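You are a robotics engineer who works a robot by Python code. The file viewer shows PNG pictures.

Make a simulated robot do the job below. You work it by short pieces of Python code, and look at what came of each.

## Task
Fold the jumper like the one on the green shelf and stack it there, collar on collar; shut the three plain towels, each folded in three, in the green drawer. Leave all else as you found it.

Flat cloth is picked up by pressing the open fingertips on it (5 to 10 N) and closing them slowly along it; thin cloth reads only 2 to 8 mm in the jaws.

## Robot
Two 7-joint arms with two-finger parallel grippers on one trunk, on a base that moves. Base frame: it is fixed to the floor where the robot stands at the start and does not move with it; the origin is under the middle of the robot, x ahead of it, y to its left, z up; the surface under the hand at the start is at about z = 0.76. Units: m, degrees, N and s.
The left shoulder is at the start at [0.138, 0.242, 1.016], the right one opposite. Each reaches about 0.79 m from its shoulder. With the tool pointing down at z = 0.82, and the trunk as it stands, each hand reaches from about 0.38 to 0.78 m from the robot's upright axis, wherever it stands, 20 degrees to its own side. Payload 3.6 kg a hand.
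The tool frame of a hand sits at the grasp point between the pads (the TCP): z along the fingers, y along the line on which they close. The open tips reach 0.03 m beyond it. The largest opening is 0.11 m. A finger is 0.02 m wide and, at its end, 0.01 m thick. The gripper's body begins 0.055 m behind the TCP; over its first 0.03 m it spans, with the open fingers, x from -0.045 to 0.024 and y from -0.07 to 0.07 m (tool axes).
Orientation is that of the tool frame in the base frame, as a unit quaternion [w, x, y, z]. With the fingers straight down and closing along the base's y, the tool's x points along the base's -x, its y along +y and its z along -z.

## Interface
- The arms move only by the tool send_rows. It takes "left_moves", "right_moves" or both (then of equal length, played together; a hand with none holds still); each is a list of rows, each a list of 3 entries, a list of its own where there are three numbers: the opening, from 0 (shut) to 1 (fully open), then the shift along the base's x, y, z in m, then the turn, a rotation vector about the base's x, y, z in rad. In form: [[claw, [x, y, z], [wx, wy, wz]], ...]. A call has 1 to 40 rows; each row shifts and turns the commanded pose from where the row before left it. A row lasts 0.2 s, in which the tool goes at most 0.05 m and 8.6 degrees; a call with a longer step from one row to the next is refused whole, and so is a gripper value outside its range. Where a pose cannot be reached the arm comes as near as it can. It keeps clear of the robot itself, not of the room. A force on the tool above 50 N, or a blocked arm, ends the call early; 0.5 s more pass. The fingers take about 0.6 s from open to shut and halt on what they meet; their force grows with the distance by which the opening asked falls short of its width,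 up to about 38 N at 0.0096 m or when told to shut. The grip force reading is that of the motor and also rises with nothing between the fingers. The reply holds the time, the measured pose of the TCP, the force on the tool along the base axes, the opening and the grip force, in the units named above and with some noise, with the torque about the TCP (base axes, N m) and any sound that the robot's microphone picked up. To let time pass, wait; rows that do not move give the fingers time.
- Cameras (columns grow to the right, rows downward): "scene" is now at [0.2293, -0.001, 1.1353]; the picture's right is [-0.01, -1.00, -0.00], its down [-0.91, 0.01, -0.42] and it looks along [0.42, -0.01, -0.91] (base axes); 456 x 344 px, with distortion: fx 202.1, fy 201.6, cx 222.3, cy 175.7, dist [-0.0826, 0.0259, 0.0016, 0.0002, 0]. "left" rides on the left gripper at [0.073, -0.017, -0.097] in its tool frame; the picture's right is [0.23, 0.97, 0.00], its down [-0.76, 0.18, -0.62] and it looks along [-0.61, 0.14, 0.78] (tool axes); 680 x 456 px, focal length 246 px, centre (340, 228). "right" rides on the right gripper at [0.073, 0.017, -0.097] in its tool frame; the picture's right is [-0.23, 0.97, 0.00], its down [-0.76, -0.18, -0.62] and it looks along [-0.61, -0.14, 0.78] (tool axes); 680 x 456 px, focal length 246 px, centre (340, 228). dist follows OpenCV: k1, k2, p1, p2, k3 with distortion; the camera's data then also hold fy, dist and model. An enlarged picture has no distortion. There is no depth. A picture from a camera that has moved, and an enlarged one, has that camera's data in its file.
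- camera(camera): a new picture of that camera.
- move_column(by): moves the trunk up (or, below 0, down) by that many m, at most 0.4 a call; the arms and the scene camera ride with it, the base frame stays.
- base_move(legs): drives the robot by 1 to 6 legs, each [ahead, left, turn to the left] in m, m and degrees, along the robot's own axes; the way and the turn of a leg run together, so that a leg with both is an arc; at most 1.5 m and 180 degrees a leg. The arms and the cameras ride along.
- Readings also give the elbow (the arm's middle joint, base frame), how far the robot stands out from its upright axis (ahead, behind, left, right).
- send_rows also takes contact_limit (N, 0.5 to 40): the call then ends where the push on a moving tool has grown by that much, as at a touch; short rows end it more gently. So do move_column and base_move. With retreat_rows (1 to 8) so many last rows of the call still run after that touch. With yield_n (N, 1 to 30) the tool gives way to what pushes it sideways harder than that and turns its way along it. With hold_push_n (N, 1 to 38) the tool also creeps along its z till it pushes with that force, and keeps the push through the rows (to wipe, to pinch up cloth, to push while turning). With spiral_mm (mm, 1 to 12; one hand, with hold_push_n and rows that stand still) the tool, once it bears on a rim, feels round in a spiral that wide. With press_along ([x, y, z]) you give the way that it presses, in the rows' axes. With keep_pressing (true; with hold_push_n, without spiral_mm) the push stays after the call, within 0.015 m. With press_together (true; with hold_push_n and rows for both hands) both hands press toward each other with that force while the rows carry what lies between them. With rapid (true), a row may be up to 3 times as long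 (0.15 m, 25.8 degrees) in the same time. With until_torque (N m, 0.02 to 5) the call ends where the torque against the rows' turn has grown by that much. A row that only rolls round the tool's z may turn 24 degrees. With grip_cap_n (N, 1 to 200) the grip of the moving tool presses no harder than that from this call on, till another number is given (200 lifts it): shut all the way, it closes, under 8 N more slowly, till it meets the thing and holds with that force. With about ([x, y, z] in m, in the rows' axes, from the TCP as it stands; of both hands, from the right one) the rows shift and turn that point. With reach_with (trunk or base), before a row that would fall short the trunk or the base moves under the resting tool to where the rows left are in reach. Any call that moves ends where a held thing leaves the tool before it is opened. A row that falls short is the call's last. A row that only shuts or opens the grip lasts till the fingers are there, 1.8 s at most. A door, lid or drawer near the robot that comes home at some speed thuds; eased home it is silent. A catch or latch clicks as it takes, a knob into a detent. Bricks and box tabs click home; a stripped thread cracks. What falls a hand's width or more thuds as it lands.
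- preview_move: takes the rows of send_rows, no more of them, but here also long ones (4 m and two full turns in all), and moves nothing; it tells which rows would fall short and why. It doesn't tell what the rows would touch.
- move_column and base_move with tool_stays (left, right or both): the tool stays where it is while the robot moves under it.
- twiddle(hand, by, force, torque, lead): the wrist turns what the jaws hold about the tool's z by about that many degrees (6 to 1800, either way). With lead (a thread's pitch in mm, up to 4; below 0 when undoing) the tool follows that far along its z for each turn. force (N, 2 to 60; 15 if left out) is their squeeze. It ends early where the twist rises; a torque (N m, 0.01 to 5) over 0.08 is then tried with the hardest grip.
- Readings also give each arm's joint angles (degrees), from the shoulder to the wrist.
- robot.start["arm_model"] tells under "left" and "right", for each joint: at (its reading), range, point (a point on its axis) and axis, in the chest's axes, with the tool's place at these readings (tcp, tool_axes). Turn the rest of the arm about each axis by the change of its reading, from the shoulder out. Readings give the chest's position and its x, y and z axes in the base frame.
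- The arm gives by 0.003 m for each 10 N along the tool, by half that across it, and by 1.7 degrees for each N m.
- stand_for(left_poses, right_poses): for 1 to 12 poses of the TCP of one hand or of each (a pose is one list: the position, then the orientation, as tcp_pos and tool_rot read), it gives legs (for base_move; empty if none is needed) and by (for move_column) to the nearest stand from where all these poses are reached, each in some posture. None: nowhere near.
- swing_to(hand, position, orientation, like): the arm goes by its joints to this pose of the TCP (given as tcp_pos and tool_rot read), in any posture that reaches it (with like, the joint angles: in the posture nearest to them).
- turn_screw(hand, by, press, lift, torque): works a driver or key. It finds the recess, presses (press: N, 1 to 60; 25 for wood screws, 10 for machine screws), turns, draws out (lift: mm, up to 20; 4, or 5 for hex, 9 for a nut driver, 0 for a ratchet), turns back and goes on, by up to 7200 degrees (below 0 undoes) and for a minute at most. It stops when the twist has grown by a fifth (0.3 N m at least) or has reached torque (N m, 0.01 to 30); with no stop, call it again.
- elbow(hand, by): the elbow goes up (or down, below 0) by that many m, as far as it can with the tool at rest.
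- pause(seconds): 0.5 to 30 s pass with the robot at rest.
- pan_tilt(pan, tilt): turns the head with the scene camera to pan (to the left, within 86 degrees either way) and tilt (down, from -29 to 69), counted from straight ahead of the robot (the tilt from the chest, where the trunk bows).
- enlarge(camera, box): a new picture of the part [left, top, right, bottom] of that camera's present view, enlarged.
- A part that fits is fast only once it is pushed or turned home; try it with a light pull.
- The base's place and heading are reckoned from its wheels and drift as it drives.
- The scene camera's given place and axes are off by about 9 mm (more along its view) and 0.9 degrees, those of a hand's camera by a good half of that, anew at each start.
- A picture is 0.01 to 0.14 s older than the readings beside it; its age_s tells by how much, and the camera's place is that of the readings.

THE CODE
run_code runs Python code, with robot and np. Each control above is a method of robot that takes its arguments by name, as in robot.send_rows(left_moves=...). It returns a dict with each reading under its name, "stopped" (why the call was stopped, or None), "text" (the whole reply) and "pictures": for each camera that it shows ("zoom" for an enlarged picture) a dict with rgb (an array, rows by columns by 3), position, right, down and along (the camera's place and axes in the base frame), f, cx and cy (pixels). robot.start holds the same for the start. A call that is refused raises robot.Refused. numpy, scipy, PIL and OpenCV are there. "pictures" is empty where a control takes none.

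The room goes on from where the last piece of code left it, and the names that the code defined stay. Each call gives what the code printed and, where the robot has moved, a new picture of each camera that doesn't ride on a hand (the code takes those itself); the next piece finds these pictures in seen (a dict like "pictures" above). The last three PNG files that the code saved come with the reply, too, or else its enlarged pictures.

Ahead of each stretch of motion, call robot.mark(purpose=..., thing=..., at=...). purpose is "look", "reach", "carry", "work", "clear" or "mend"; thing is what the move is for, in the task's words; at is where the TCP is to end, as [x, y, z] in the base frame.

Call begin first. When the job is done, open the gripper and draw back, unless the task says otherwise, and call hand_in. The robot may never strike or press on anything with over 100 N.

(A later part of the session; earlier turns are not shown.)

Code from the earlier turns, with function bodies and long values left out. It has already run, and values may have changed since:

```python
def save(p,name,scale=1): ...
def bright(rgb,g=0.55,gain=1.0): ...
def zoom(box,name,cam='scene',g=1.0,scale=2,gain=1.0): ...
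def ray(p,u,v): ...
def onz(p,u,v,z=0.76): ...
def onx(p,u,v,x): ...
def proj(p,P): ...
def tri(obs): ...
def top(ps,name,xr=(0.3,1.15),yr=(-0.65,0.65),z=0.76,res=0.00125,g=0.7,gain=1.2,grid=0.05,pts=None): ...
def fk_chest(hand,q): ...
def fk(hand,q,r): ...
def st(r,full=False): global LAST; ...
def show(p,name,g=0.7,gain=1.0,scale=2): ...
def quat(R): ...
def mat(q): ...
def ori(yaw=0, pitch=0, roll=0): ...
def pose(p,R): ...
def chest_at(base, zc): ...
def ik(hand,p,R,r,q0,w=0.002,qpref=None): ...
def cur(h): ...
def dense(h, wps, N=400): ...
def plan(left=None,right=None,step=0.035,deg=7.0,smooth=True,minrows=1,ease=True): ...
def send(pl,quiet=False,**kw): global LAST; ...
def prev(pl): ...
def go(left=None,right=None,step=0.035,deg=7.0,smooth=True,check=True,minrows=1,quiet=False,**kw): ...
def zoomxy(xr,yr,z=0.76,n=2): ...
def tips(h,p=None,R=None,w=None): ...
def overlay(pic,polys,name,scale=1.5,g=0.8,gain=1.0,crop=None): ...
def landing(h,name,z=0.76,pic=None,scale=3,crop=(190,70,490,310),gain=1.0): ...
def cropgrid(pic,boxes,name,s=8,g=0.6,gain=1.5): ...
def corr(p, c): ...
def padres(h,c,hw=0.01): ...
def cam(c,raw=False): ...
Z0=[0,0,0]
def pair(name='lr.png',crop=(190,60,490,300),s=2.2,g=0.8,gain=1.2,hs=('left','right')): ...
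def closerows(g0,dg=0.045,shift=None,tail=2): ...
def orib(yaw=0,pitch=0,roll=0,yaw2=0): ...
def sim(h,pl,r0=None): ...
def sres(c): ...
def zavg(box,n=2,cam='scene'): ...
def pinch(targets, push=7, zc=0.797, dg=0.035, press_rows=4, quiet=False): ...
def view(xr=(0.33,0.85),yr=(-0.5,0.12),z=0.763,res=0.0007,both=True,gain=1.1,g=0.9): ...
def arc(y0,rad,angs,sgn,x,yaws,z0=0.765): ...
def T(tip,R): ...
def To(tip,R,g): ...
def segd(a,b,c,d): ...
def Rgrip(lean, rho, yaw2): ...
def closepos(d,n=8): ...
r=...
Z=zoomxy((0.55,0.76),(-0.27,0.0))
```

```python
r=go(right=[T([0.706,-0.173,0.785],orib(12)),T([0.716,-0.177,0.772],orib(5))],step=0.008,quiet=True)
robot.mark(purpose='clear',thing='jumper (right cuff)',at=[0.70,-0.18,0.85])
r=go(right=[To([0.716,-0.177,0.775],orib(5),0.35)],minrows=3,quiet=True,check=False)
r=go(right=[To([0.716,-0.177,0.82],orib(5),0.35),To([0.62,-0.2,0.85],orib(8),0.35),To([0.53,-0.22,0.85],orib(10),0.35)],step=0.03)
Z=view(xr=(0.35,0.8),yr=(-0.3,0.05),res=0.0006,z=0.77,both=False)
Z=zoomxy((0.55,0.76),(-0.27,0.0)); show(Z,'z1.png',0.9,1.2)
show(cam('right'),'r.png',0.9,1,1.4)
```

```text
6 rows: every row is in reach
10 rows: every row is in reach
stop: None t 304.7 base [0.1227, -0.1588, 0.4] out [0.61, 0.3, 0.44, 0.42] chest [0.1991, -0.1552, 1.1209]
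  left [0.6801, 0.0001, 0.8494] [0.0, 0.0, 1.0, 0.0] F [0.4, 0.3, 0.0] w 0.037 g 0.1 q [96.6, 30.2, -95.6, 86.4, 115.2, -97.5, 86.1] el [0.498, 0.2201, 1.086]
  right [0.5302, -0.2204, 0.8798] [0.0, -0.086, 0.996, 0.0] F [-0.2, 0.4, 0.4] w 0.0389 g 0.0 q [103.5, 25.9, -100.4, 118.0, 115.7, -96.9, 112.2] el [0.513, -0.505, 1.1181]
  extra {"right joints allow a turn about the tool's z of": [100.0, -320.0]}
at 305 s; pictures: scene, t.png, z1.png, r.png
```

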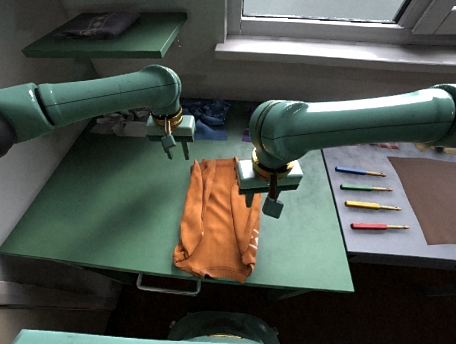

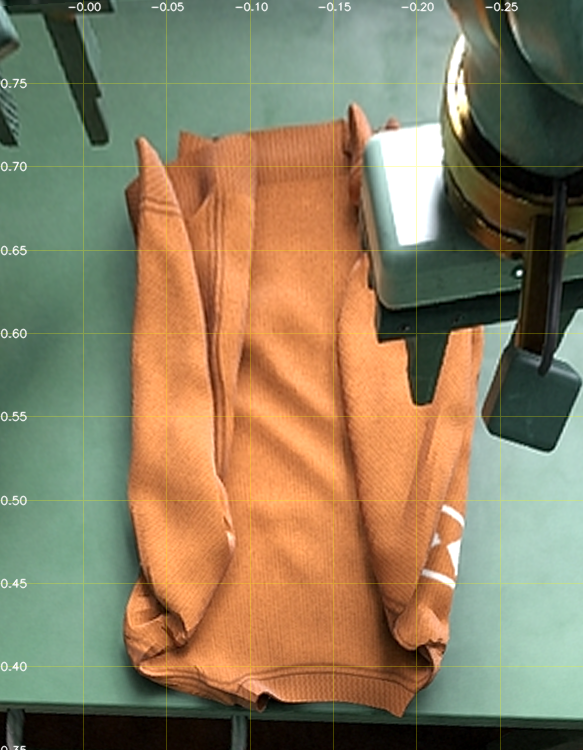

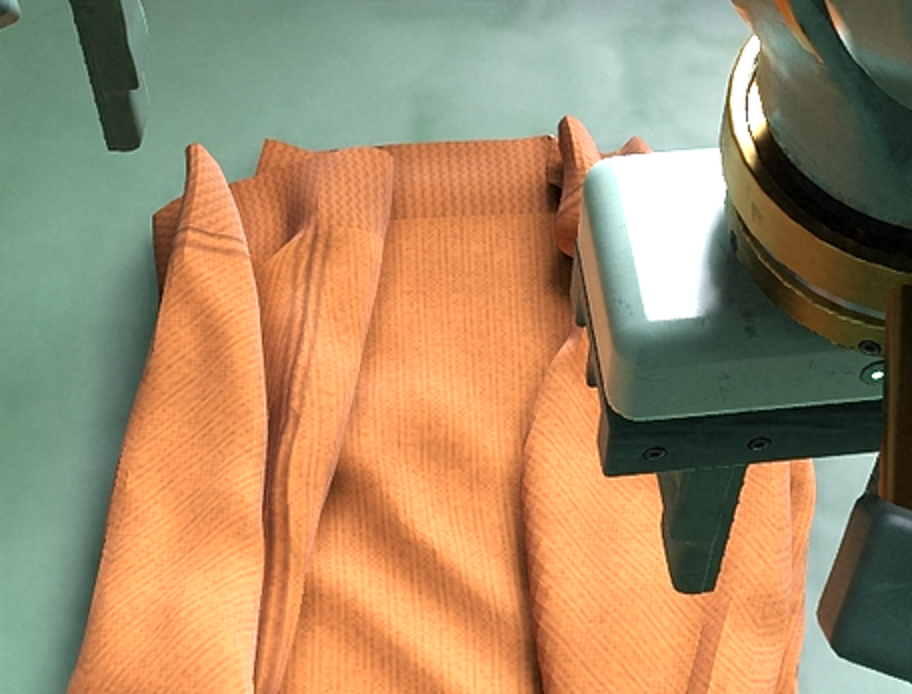

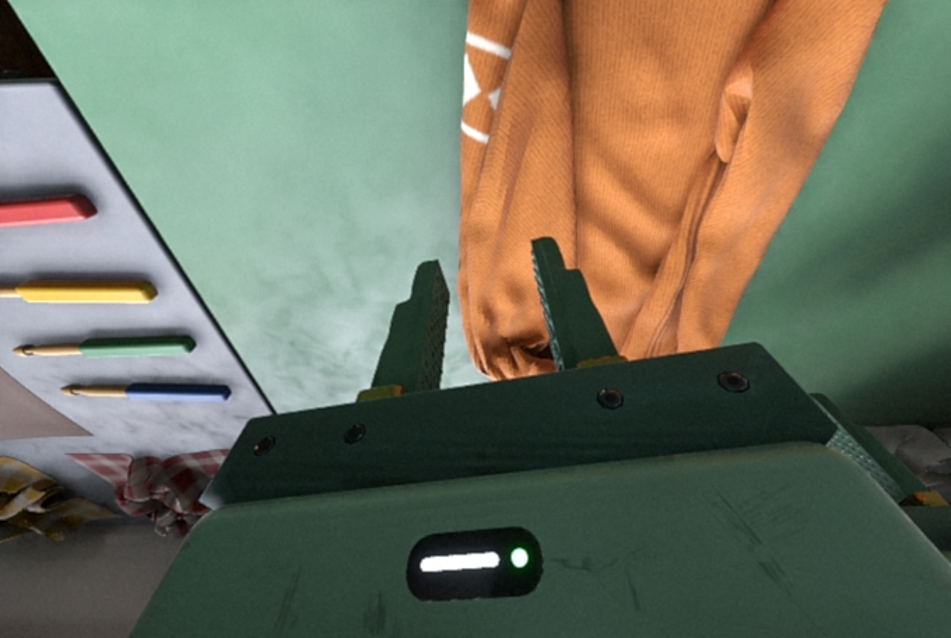

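```python
robot.mark(purpose='reach',thing='jumper (left sleeve)',at=[0.455,-0.057,0.80])
r=go(left=[To([0.68,-0.02,0.82],orib(0),0.33),To([0.679,-0.039,0.812],orib(0),0.33)],right=[To([0.48,-0.13,0.84],orib(10,0,5),0.45),To([0.453,-0.056,0.815],orib(12,0,8),0.52)],step=0.03)
landing('left','l.png',scale=2.5,crop=(160,30,520,300),z=0.78);landing('right','r.png',scale=2.5,crop=(160,30,520,300),z=0.775)
```

```text
8 rows: every row is in reach
stop: None t 306.7 base [0.1227, -0.1588, 0.4] out [0.61, 0.3, 0.41, 0.3] chest [0.199, -0.1552, 1.1208]
  left [0.679, -0.0386, 0.8424] [0.001, 0.0, 1.0, 0.001] F [0.3, 0.2, 0.4] w 0.037 g 0.1 q [96.1, 24.4, -96.2, 83.7, 114.5, -96.8, 89.0] el [0.5089, 0.1911, 1.082]
  right [0.4522, -0.0597, 0.8448] [0.007, -0.105, 0.992, 0.067] F [0.1, 0.3, 0.4] w 0.0574 g 0.0 q [96.1, -0.9, -100.7, 108.7, 103.9, -89.0, 125.9] el [0.5279, -0.3609, 1.0779]
  extra {"left joints allow a turn about the tool's z of": [270.0, -110.0], "right joints allow a turn about the tool's z of": [50.0, -310.0]}
at 307 s; pictures: scene, l.png, r.png
```

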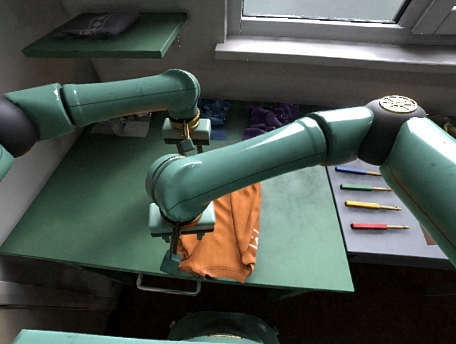

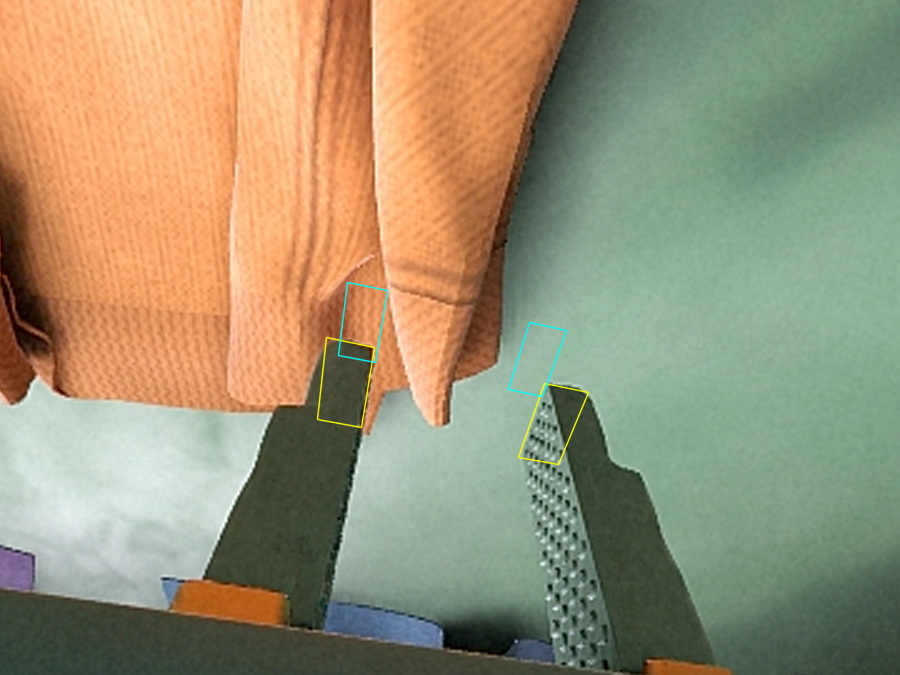

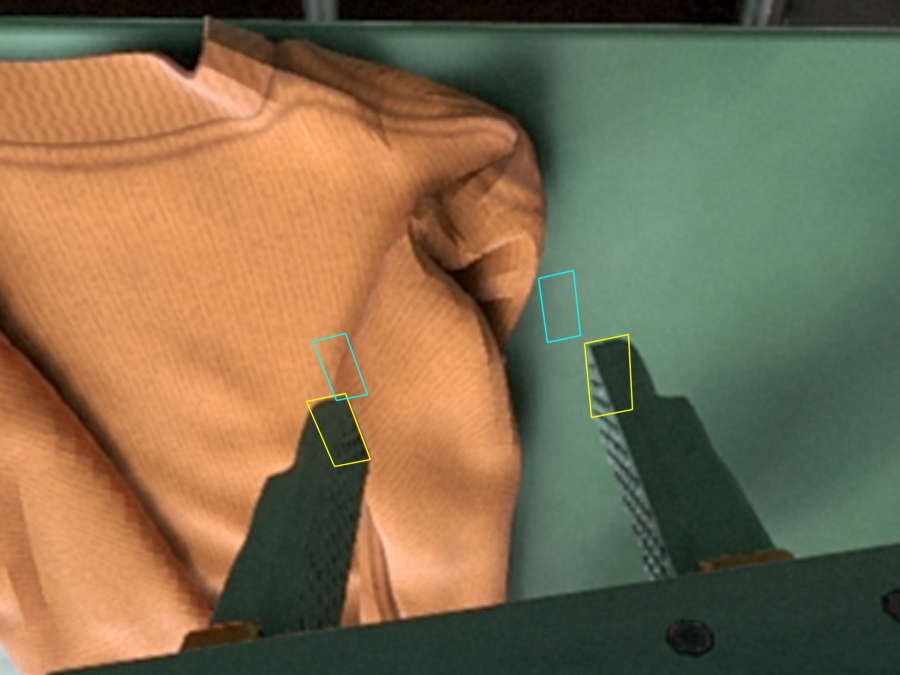

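```python
r=go(left=[To([0.68,-0.041,0.795],orib(0),0.33),To([0.68,-0.041,0.776],orib(0),0.33)],right=[To([0.457,-0.061,0.795],orib(8),0.56),To([0.457,-0.061,0.7705],orib(8),0.56)],step=0.012,quiet=True)
r=send({'left_moves':[[g,[0,-0.0012,0],Z0] for g in (0.28,0.23,0.19,0.15,0.11,0.0)]+[[0,Z0,Z0]],'right_moves':[[g,[0,-0.002,0],Z0] for g in (0.47,0.38,0.29,0.2,0.11,0.0)]+[[0,Z0,Z0]]})
pair(name='a.png')
robot.mark(purpose='work',thing='jumper (move the left sleeve inside)',at=[0.455,-0.115,0.81])
r=go(left=[T([0.68,-0.06,0.80],orib(0)),T([0.68,-0.09,0.805],orib(-4)),T([0.68,-0.113,0.785],orib(-8))],right=[T([0.456,-0.08,0.787],orib(6,0,5)),T([0.455,-0.10,0.79],orib(3,0,12)),T([0.455,-0.117,0.782],orib(0,0,18))],step=0.012)
Z=view(xr=(0.35,0.8),yr=(-0.3,0.05),res=0.0006,z=0.77,both=False)
pair(crop=(0,0,680,456),s=1,gain=1)
```

```text
5 rows: every row is in reach
stop: None t 310.1 base [0.1227, -0.1588, 0.4] out [0.62, 0.3, 0.4, 0.3] chest [0.199, -0.1552, 1.1209]
  left [0.68, -0.0487, 0.8058] [0.0, 0.0, 1.0, -0.003] F [0.2, 0.2, 0.0] w 0.0025 g 37.4 q [91.8, 21.9, -96.4, 79.9, 110.1, -93.3, 86.8] el [0.5101, 0.1779, 1.0589]
  right [0.4572, -0.0732, 0.8012] [0.0, -0.072, 0.997, 0.003] F [0.1, 0.4, 0.6] w 0.0042 g 37.9 q [93.7, -3.7, -106.2, 102.9, 104.9, -91.4, 128.7] el [0.524, -0.347, 1.0631]
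  extra {"left joints allow a turn about the tool's z of": [260.0, -90.0], "right joints allow a turn about the tool's z of": [50.0, -310.0]}
9 rows: every row is in reach
stop: None t 312.4 base [0.1227, -0.1588, 0.4] out [0.61, 0.3, 0.34, 0.38] chest [0.1991, -0.1553, 1.1209]
  left [0.6807, -0.1131, 0.8146] [0.0, 0.068, 0.998, 0.003] F [-0.1, 0.2, 0.0] w 0.0025 g 38.4 q [92.4, 11.4, -95.9, 72.8, 111.6, -95.9, 83.5] el [0.5219, 0.1221, 1.06]
  right [0.4553, -0.1256, 0.81] [0.001, 0.004, 0.988, 0.155] F [0.5, 0.6, 0.4] w 0.0042 g 38.2 q [87.7, 18.0, -102.4, 122.4, 85.5, -78.7, 131.7] el [0.514, -0.4639, 1.034]
  extra {"left joints allow a turn about the tool's z of": [260.0, -110.0], "right joints allow a turn about the tool's z of": [40.0, -300.0]}
at 312 s; pictures: scene, a.png, t.png, lr.png
```

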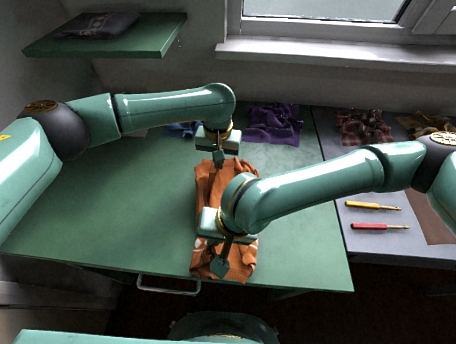

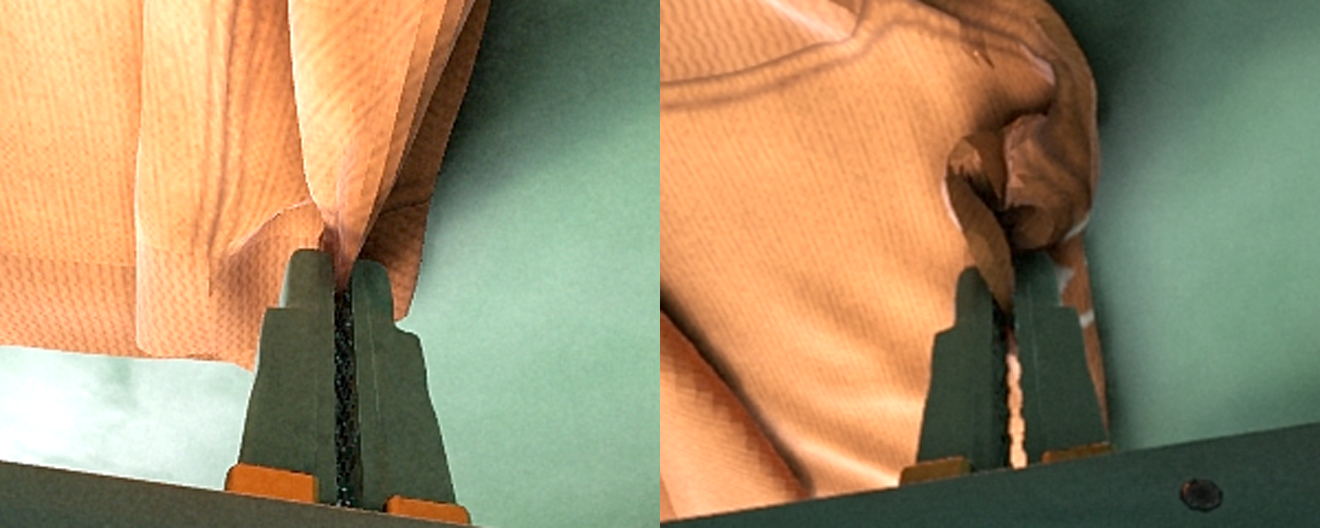

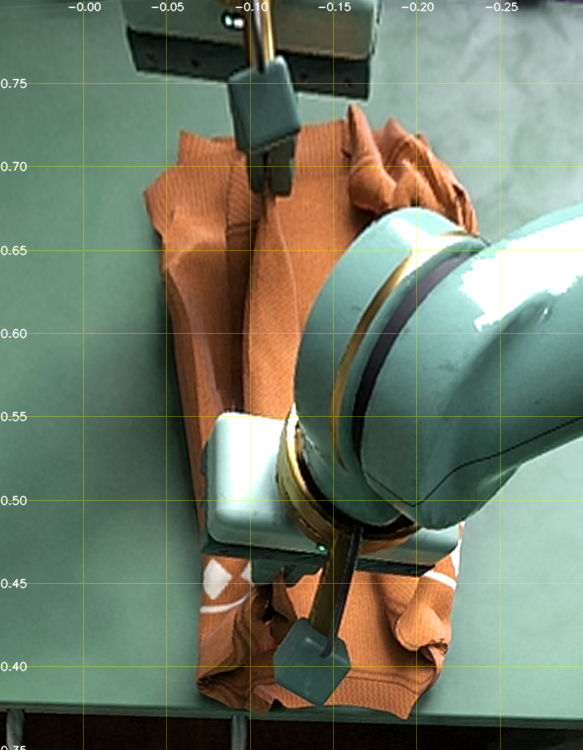

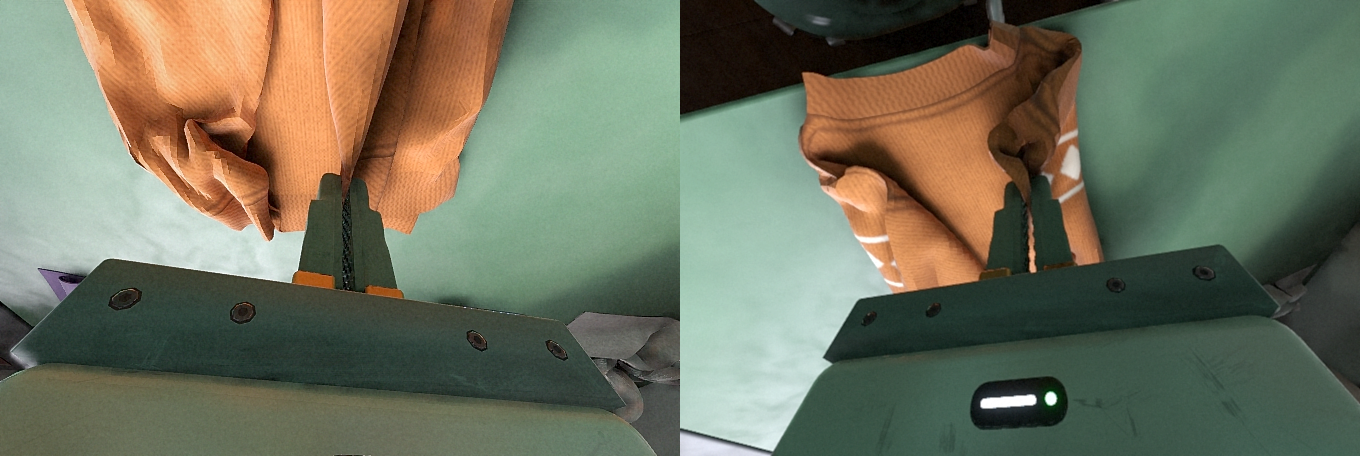

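```python
r=go(left=[T([0.68,-0.122,0.772],orib(-8,0,10))],right=[T([0.455,-0.110,0.773],orib(0,0,18))],step=0.007,quiet=True)
robot.mark(purpose='clear',thing='jumper (left sleeve)',at=[0.50,-0.31,0.88])
r=go(left=[To([0.68,-0.127,0.775],orib(-8,0,10),0.2)],right=[To([0.455,-0.113,0.778],orib(0,0,18),0.28)],minrows=2,quiet=True,check=False)
r=go(left=[To([0.68,-0.143,0.782],orib(-8,0,8),0.2),To([0.68,-0.13,0.825],orib(-8,0,4),0.22),To([0.68,-0.02,0.83],orib(-8,0,0),0.24)],
     right=[To([0.455,-0.118,0.80],orib(0,0,18),0.3),To([0.46,-0.17,0.84],orib(15,0,12),0.3),To([0.47,-0.33,0.85],orib(50,0,6),0.35)],step=0.028)
Z=view(xr=(0.35,0.8),yr=(-0.3,0.05),res=0.0006,z=0.77)
pair(crop=(0,0,680,456),s=1,gain=1)
```

```text
4 rows: every row is in reach
10 rows: every row is in reach
stop: None t 317.3 base [0.1227, -0.1588, 0.4] out [0.62, 0.3, 0.42, 0.55] chest [0.199, -0.1553, 1.1209]
  left [0.6807, -0.0199, 0.8596] [0.0, 0.072, 0.997, 0.001] F [0.3, 0.0, 0.0] w 0.0255 g 0.0 q [96.4, 27.5, -93.4, 85.4, 116.2, -100.6, 80.8] el [0.5041, 0.2072, 1.0861]
  right [0.4705, -0.3335, 0.8795] [0.021, -0.423, 0.905, 0.047] F [0.1, 0.2, 0.2] w 0.037 g 0.1 q [99.8, 55.5, -99.1, 140.4, 108.9, -93.4, 63.7] el [0.421, -0.6359, 1.104]
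  extra {"left joints allow a turn about the tool's z of": [270.0, -120.0], "right joints allow a turn about the tool's z of": [110.0, -240.0]}
at 317 s; pictures: scene, z1.png, t.png, lr.png
```

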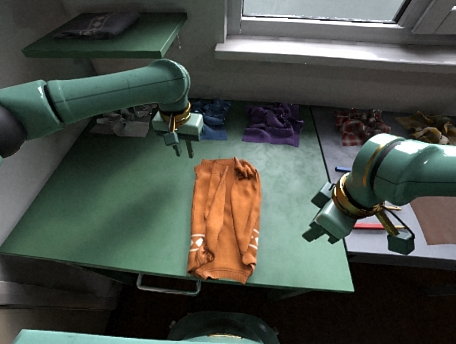

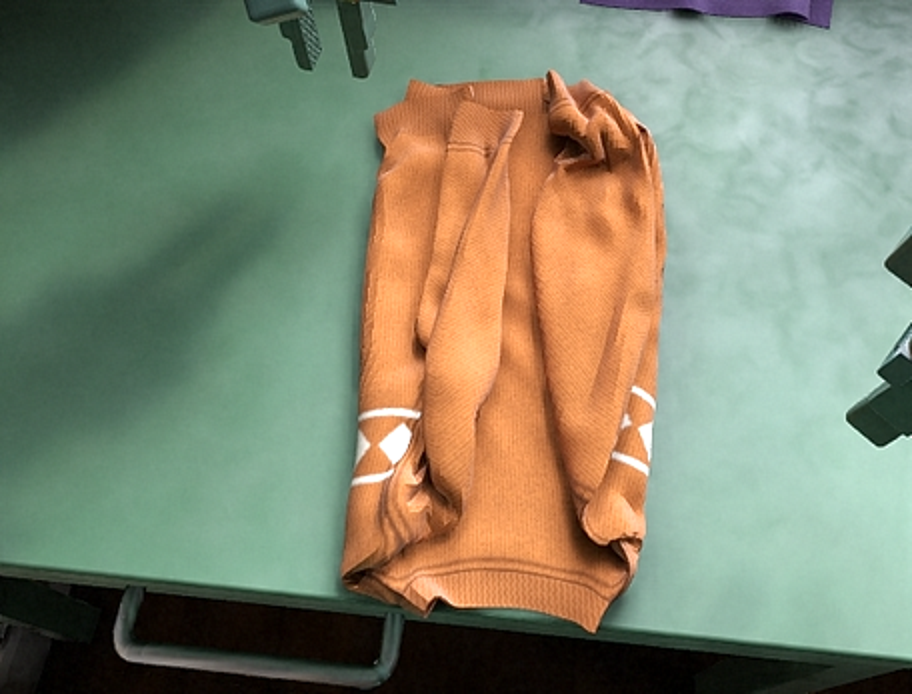

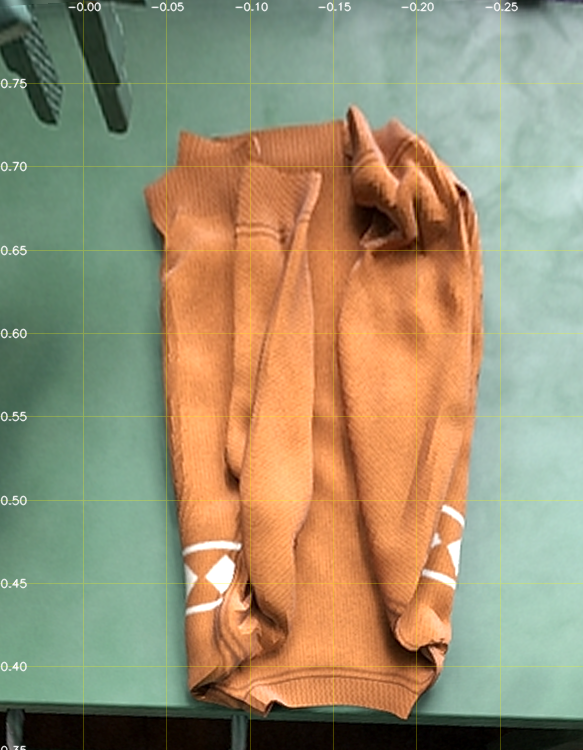

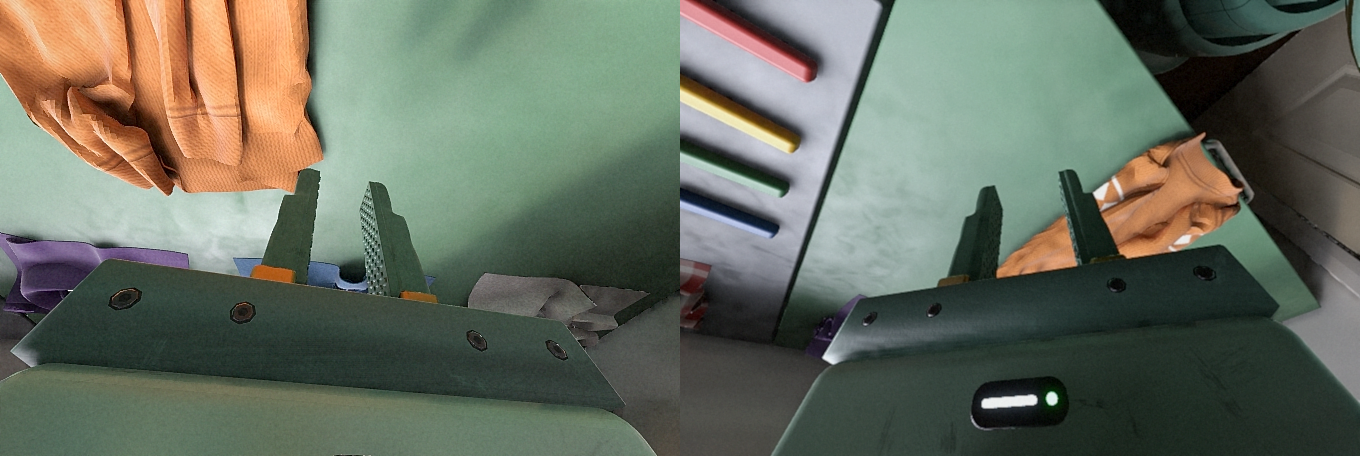

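```python
L=cam('left'); Zs=Z
print(tri([(L,172,194),(Zs,551/2,69/2)]), tri([(L,104,116),(Zs,598/2,115/2)]))
robot.mark(purpose='reach',thing='jumper (right cuff)',at=[0.70,-0.168,0.805])
r=go(left=[To([0.70,-0.11,0.835],orib(0,4,0),0.3),To([0.703,-0.168,0.82],orib(10,6,0),0.33)],step=0.03)
landing('left','l.png',scale=2.5,crop=(160,30,520,300),z=0.775)
L2=cam('left'); show(Zs,'z1.png',0.9,1.1)
```

```text
(array([ 0.734, -0.161,  0.767]), [0.0033, 0.0033]) (array([ 0.679, -0.191,  0.772]), [0.0121, 0.0121])
7 rows: every row is in reach
stop: None t 318.9 base [0.1227, -0.1588, 0.4] out [0.62, 0.3, 0.3, 0.55] chest [0.1989, -0.1556, 1.1209]
  left [0.7, -0.1686, 0.8499] [0.052, -0.089, 0.995, -0.005] F [0.2, 0.0, 0.0] w 0.0353 g 0.0 q [96.5, 2.7, -96.2, 66.3, 110.3, -94.6, 103.3] el [0.5271, 0.075, 1.0821]
  right [0.4701, -0.3335, 0.8802] [0.022, -0.423, 0.905, 0.046] F [-0.1, -0.1, 0.5] w 0.037 g 0.1 q [99.9, 55.4, -99.1, 140.5, 109.0, -93.5, 63.9] el [0.421, -0.6359, 1.104]
  extra {"left joints allow a turn about the tool's z of": [280.0, -90.0]}
at 319 s; pictures: scene, l.png, z1.png
```

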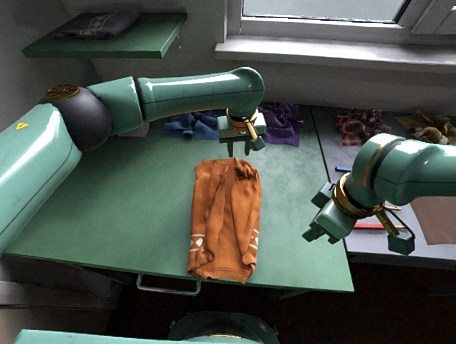

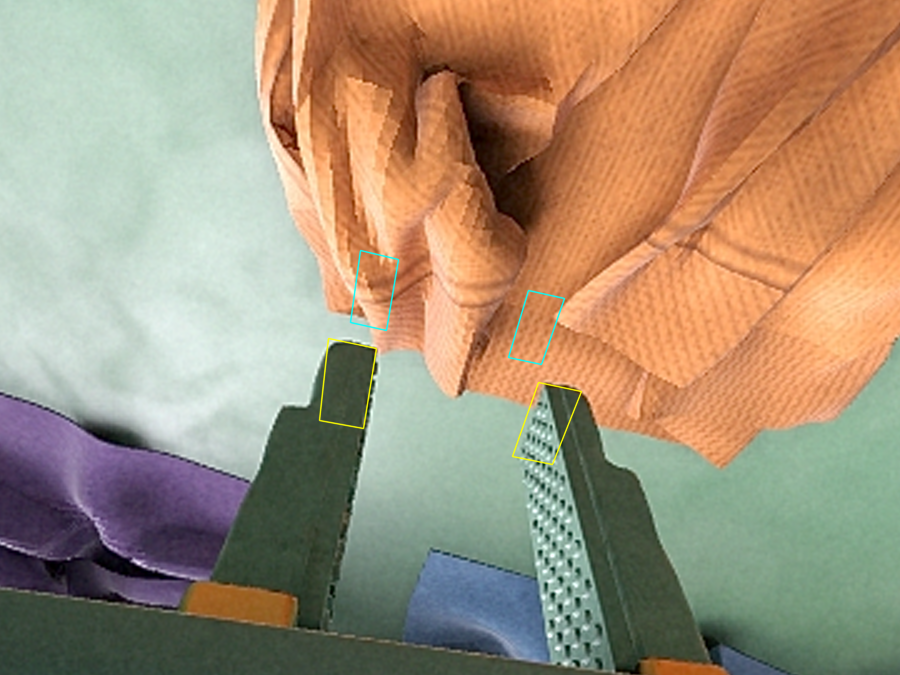

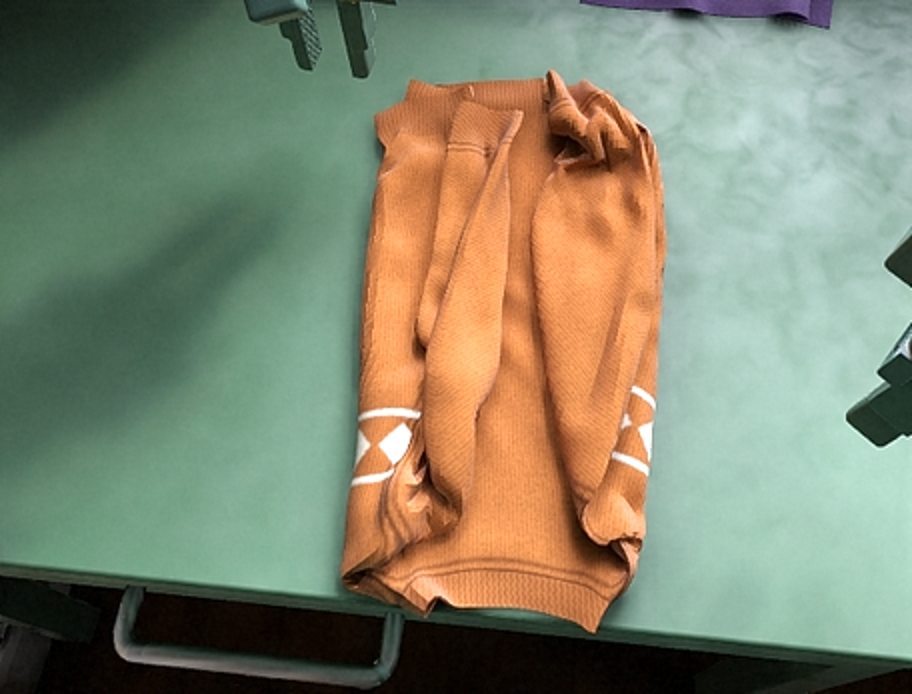

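```python
Rc=orib(8,6,0)
r=go(left=[To([0.708,-0.1655,0.795],Rc,0.25),To([0.708,-0.1655,0.7715],Rc,0.25)],step=0.012,quiet=True)
r=send({'left_moves':[[g,[0,0.0012,0],Z0] for g in (0.2,0.15,0.11,0.0)]+[[0,Z0,Z0]]})
if r['left_width']>0.001:
    robot.mark(purpose='work',thing='jumper (lay the right sleeve across the back)',at=[0.70,-0.10,0.81])
    r=go(left=[T([0.71,-0.158,0.80],orib(10,6,0)),T([0.712,-0.125,0.815],orib(18,4,0)),T([0.70,-0.092,0.79],orib(25,3,0))],step=0.014)
Z=view(xr=(0.35,0.8),yr=(-0.3,0.05),res=0.0006,z=0.77)
show(cam('left'),'l.png',0.9,1,1.4)
```

```text
6 rows: every row is in reach
stop: None t 321.5 base [0.1227, -0.1588, 0.4] out [0.62, 0.3, 0.3, 0.55] chest [0.199, -0.1554, 1.1209]
  left [0.7044, -0.1598, 0.8013] [0.053, -0.069, 0.996, -0.006] F [0.2, 0.0, 0.2] w 0.0042 g 5.0 q [90.9, 2.5, -96.8, 62.6, 104.1, -89.7, 96.7] el [0.5219, 0.073, 1.0521]
  right [0.4701, -0.3335, 0.8802] [0.021, -0.423, 0.904, 0.047] F [-0.1, 0.0, 0.3] w 0.037 g 0.1 q [99.9, 55.5, -99.0, 140.5, 109.0, -93.5, 63.8] el [0.421, -0.6359, 1.104]
  extra {"left joints allow a turn about the tool's z of": [270.0, -80.0]}
9 rows: every row is in reach
stop: None t 323.7 base [0.1227, -0.1588, 0.4] out [0.62, 0.3, 0.36, 0.55] chest [0.1984, -0.1553, 1.1216]
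  left [0.6985, -0.093, 0.8199] [0.023, -0.215, 0.976, -0.004] F [0.2, 0.1, 0.1] w 0.0042 g 5.4 q [94.6, 13.7, -98.6, 72.8, 110.6, -91.5, 112.4] el [0.522, 0.1351, 1.072]
  right [0.4702, -0.3334, 0.8801] [0.021, -0.423, 0.904, 0.047] F [-0.1, 0.1, 0.3] w 0.037 g 0.2 q [99.7, 55.5, -99.1, 140.4, 108.8, -93.4, 63.8] el [0.421, -0.6359, 1.104]
  extra {"left joints allow a turn about the tool's z of": [290.0, -60.0]}
at 324 s; pictures: scene, z1.png, t.png, l.png
```

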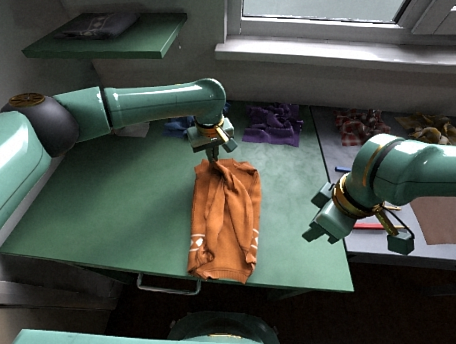

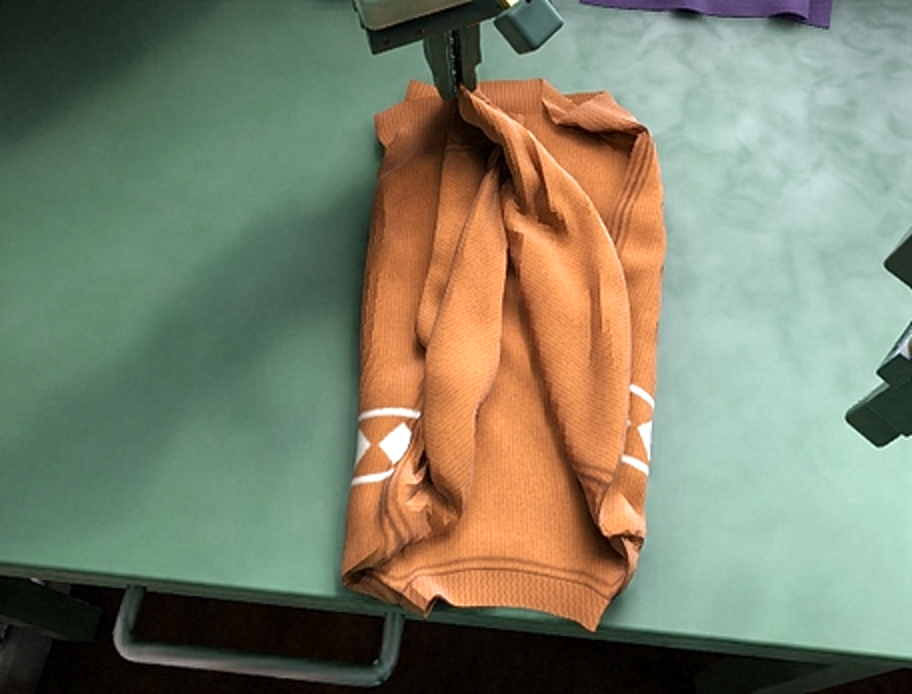

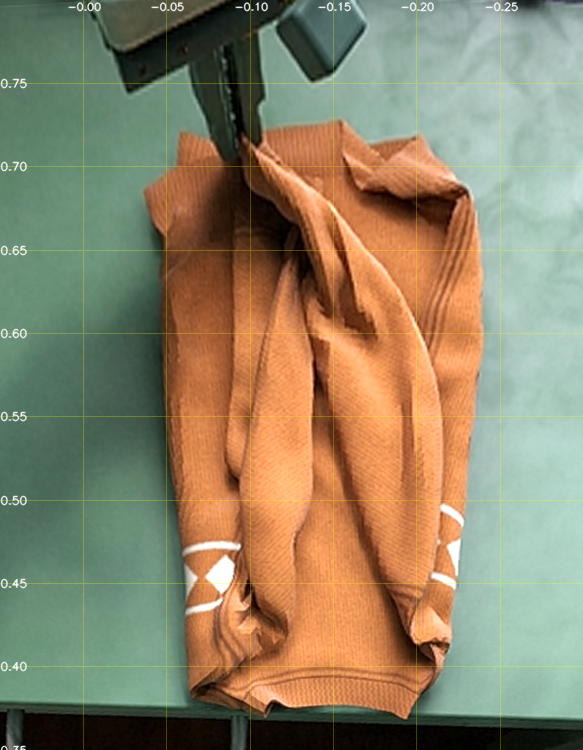

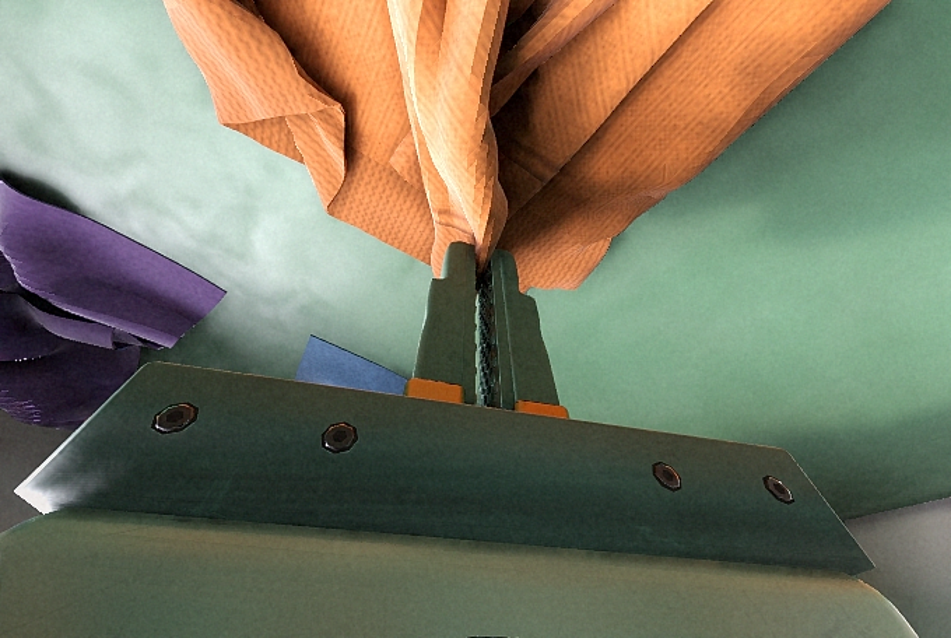

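```python
r=go(left=[T([0.692,-0.088,0.773],orib(25,3,0))],step=0.008,quiet=True,check=False)
robot.mark(purpose='clear',thing='jumper (right cuff)',at=[0.69,-0.08,0.85])
r=go(left=[To([0.692,-0.088,0.776],orib(25,3,0),0.2)],minrows=2,quiet=True,check=False)
r=go(left=[To([0.692,-0.084,0.82],orib(25,3,0),0.22)],step=0.02,quiet=True,check=False)
robot.mark(purpose='reach',thing='jumper (shoulder corners)',at=[0.395,-0.2,0.79])
r=robot.base_move(legs=[[-0.06,0.01,0]]); st(r)
r=go(left=[([0.50,-0.03,0.87],orib(-40,2,-3),0.33),([0.398,-0.076,0.838],orib(-90,1.5,-6),0.36)],
     right=[([0.40,-0.26,0.87],orib(70,1,6),0.36),([0.398,-0.208,0.838],orib(90,1.5,6),0.36)],step=0.035,deg=8)
landing('left','l.png',scale=2.5,crop=(160,30,520,300));landing('right','r.png',scale=2.5,crop=(160,30,520,300))
Z=view(xr=(0.33,0.8),yr=(-0.3,0.05),res=0.0006,both=False,z=0.765)
```

```text
stop: None t 328.1 base [0.0631, -0.1446, 0.5] out [0.62, 0.33, 0.37, 0.55] chest [0.1396, -0.145, 1.1216]
  left [0.6306, -0.073, 0.8486] [0.025, -0.215, 0.976, -0.009] F [0.7, -0.1, 0.0] w 0.0224 g 0.0 q [97.9, 17.5, -98.0, 79.4, 113.0, -93.6, 115.5] el [0.4599, 0.165, 1.091]
  right [0.4109, -0.3231, 0.8793] [0.02, -0.423, 0.904, 0.047] F [0.2, 0.4, 0.1] w 0.037 g 0.0 q [99.7, 55.4, -99.1, 140.5, 108.8, -93.4, 63.8] el [0.361, -0.6259, 1.104]
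16 rows: every row is in reach
stop: None t 331.8 base [0.0629, -0.1446, 0.5] out [0.44, 0.33, 0.43, 0.43] chest [0.1381, -0.145, 1.1221]
  left [0.3968, -0.0757, 0.8391] [0.048, 0.704, 0.708, -0.031] F [0.4, 0.0, 0.2] w 0.0392 g 0.0 q [86.3, 30.6, -94.8, 132.8, 99.8, -101.3, 44.1] el [0.4262, 0.233, 1.038]
  right [0.397, -0.2076, 0.839] [0.046, -0.705, 0.707, 0.027] F [-0.1, 0.1, 0.5] w 0.04 g 0.1 q [92.1, 28.9, -100.4, 132.5, 98.7, -95.4, 45.0] el [0.4411, -0.51, 1.0621]
  extra {"left joints allow a turn about the tool's z of": [220.0, -130.0], "right joints allow a turn about the tool's z of": [130.0, -220.0]}
at 332 s; pictures: scene, l.png, r.png, t.png
```

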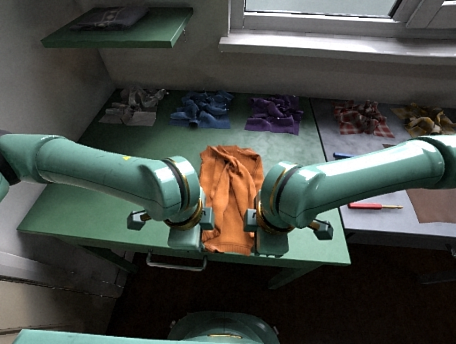

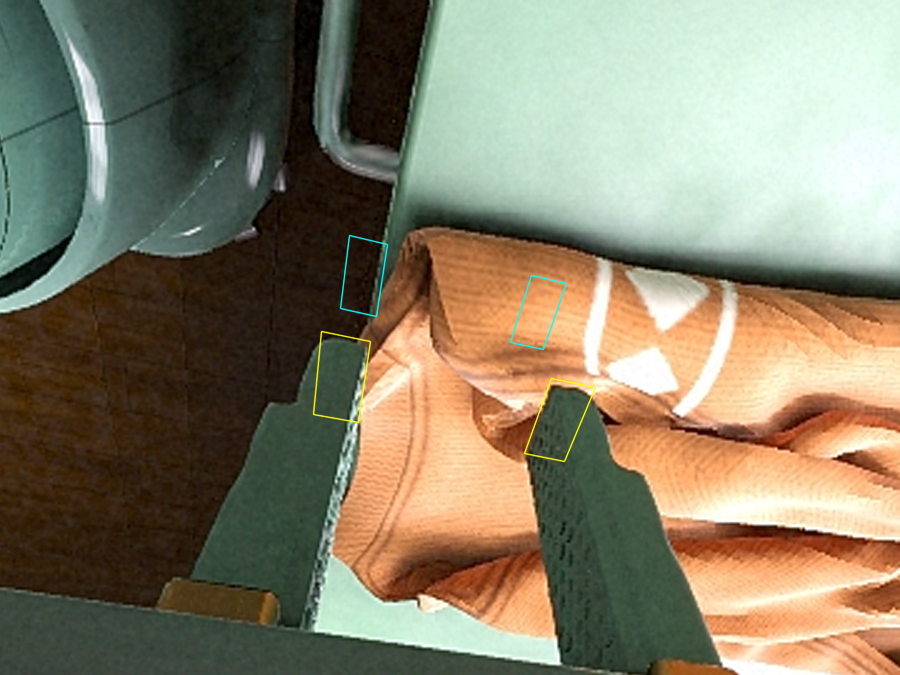

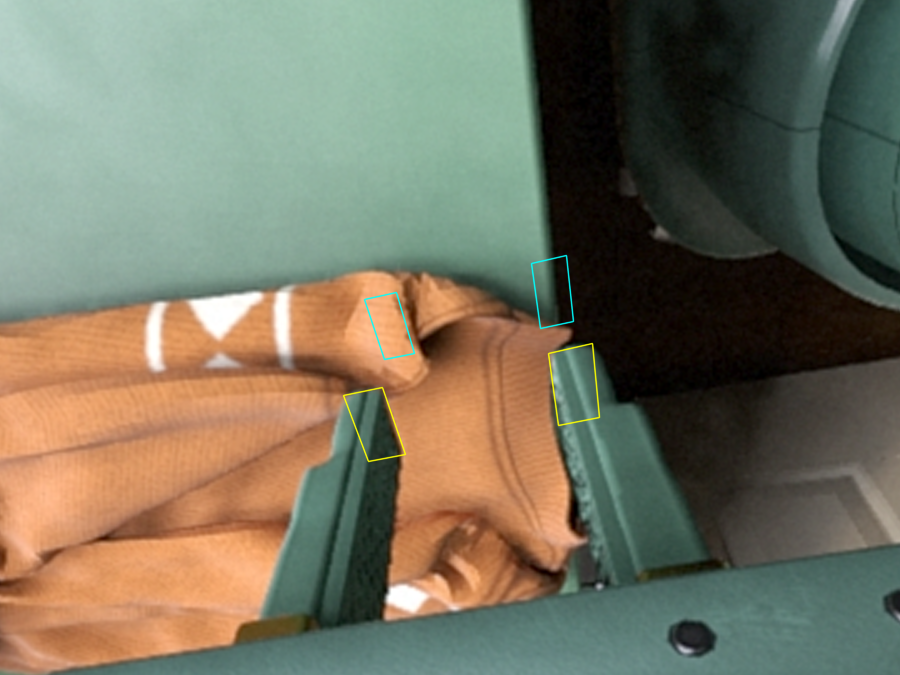

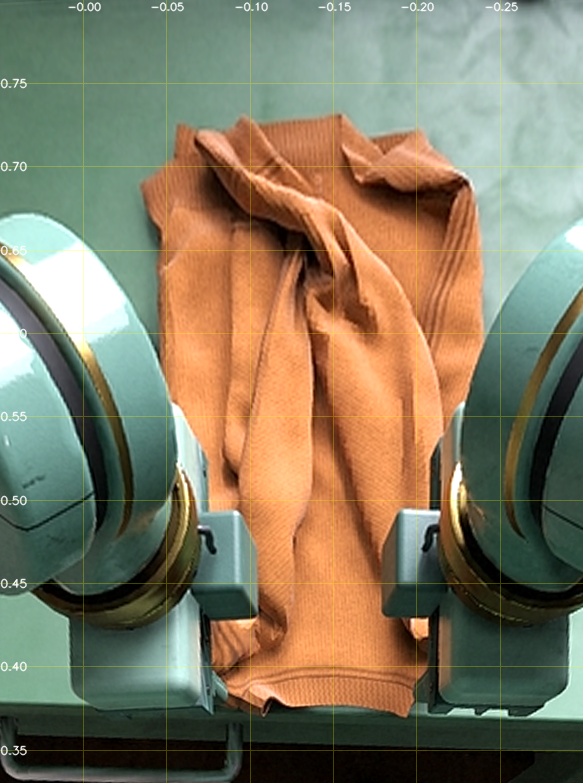

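```python
view((0.33,0.8),(-0.36,0.08),0.765,0.001,True)
```

```text
at 332 s; pictures: z1.png, t.png
```

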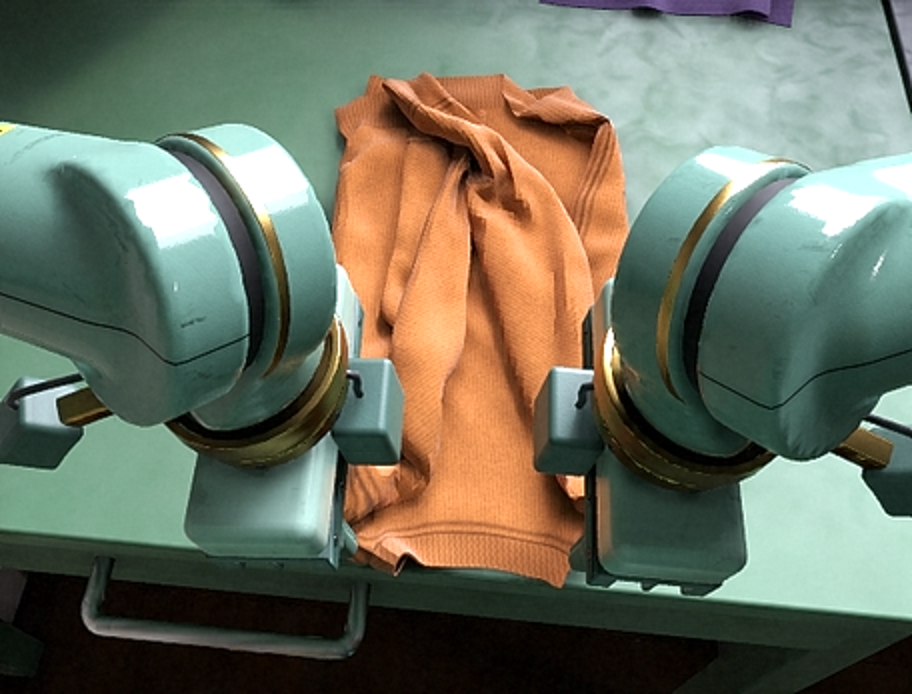

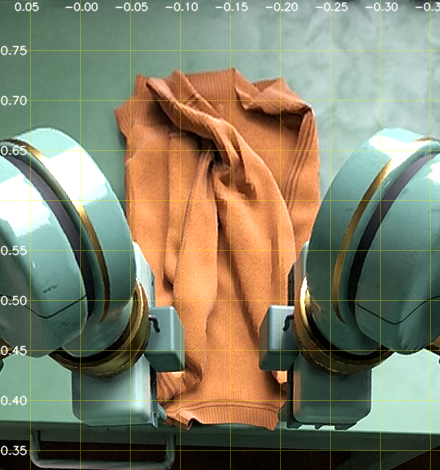

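```python
robot.mark(purpose='reach',thing='jumper shoulder corners',at=[0.398,-0.076,0.79])
r=pinch({'left':([0.398,-0.076],orib(-90,1.5,-5),0.36,[0.0,0,0]),'right':([0.397,-0.208],orib(90,1.5,5),0.36,[0.0,0,0])},press_rows=5,zc=0.80) if False else None
import inspect
landing('left','l.png'); landing('right','r.png')
```

```text
at 332 s; pictures: l.png, r.png
```

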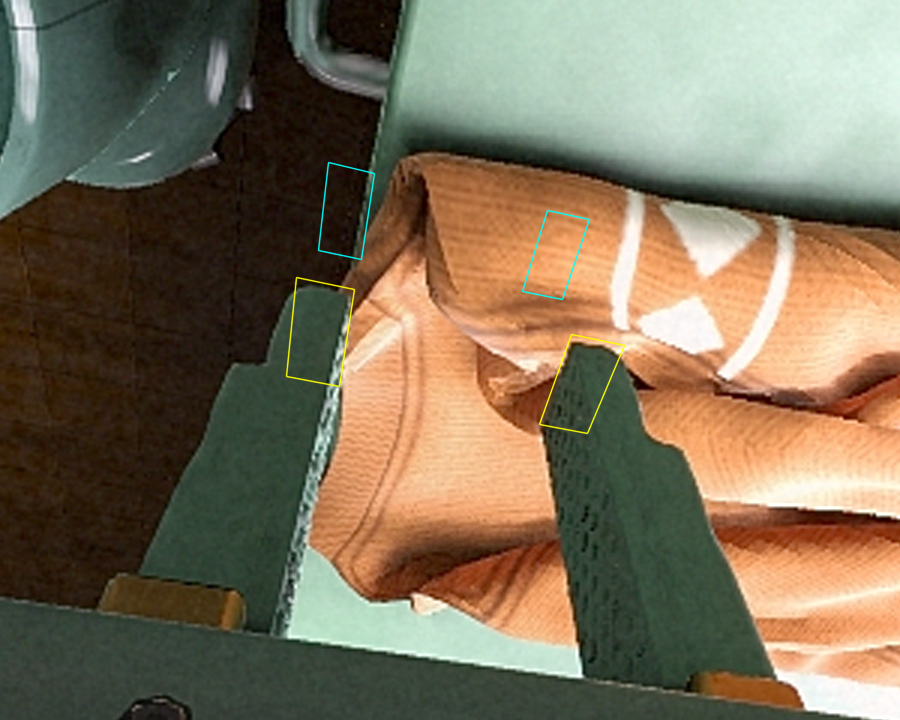

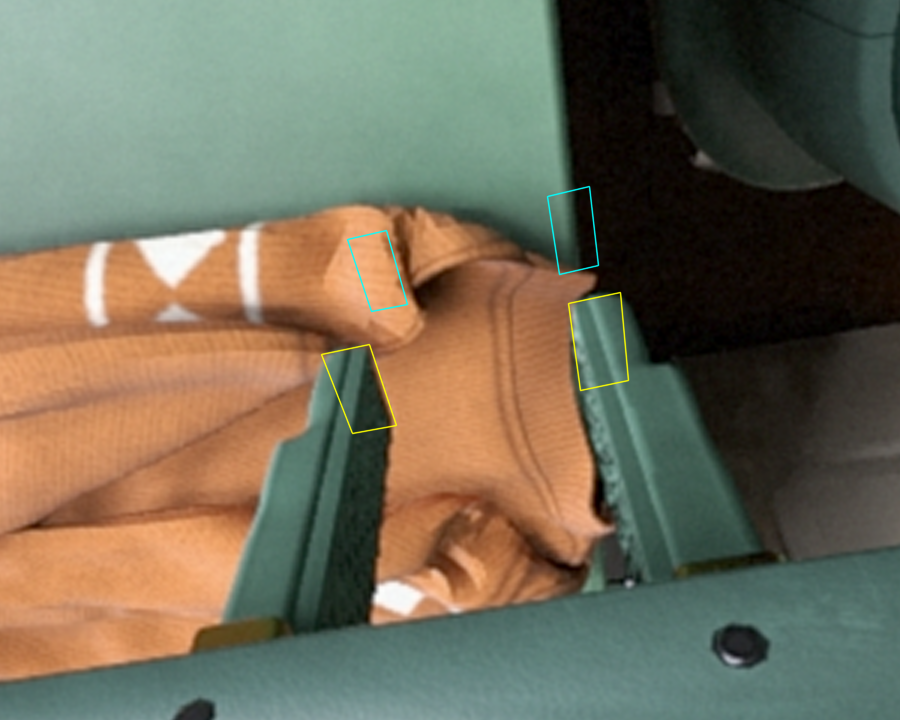

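```python
robot.mark(purpose='reach',thing='jumper shoulder corners',at=[0.41,-0.076,0.79])
r=pinch({'left':([0.399,-0.076],orib(-90,1.0,-5),0.36,[0.0135,0,0]),'right':([0.397,-0.207],orib(90,1.0,5),0.36,[0.0135,0,0])},press_rows=5,zc=0.80)
pair()
```

```text
pressed {'left': ([0.3993, -0.0771, 0.7911], [0.1, 0.0, 2.2]), 'right': ([0.3967, -0.2067, 0.7934], [0.4, 0.2, 2.1])} None
stop: None t 337.6 base [0.0629, -0.1447, 0.5] out [0.44, 0.33, 0.43, 0.43] chest [0.1371, -0.145, 1.1219]
  left [0.4115, -0.0774, 0.7902] [0.036, 0.708, 0.705, -0.021] F [-2.0, 0.0, 7.2] w 0.0062 g 10.3 q [80.5, 29.2, -97.2, 125.1, 92.8, -99.0, 37.7] el [0.4189, 0.2259, 1.009]
  right [0.4099, -0.2061, 0.7924] [-0.039, 0.709, -0.704, -0.025] F [-1.3, -0.3, 7.1] w 0.0042 g 38.5 q [86.0, 28.2, -102.6, 125.6, 91.9, -92.7, 38.7] el [0.435, -0.5069, 1.031]
  extra {"left joints allow a turn about the tool's z of": [210.0, -130.0], "right joints allow a turn about the tool's z of": [130.0, -210.0]}
at 338 s; pictures: scene, lr.png
```

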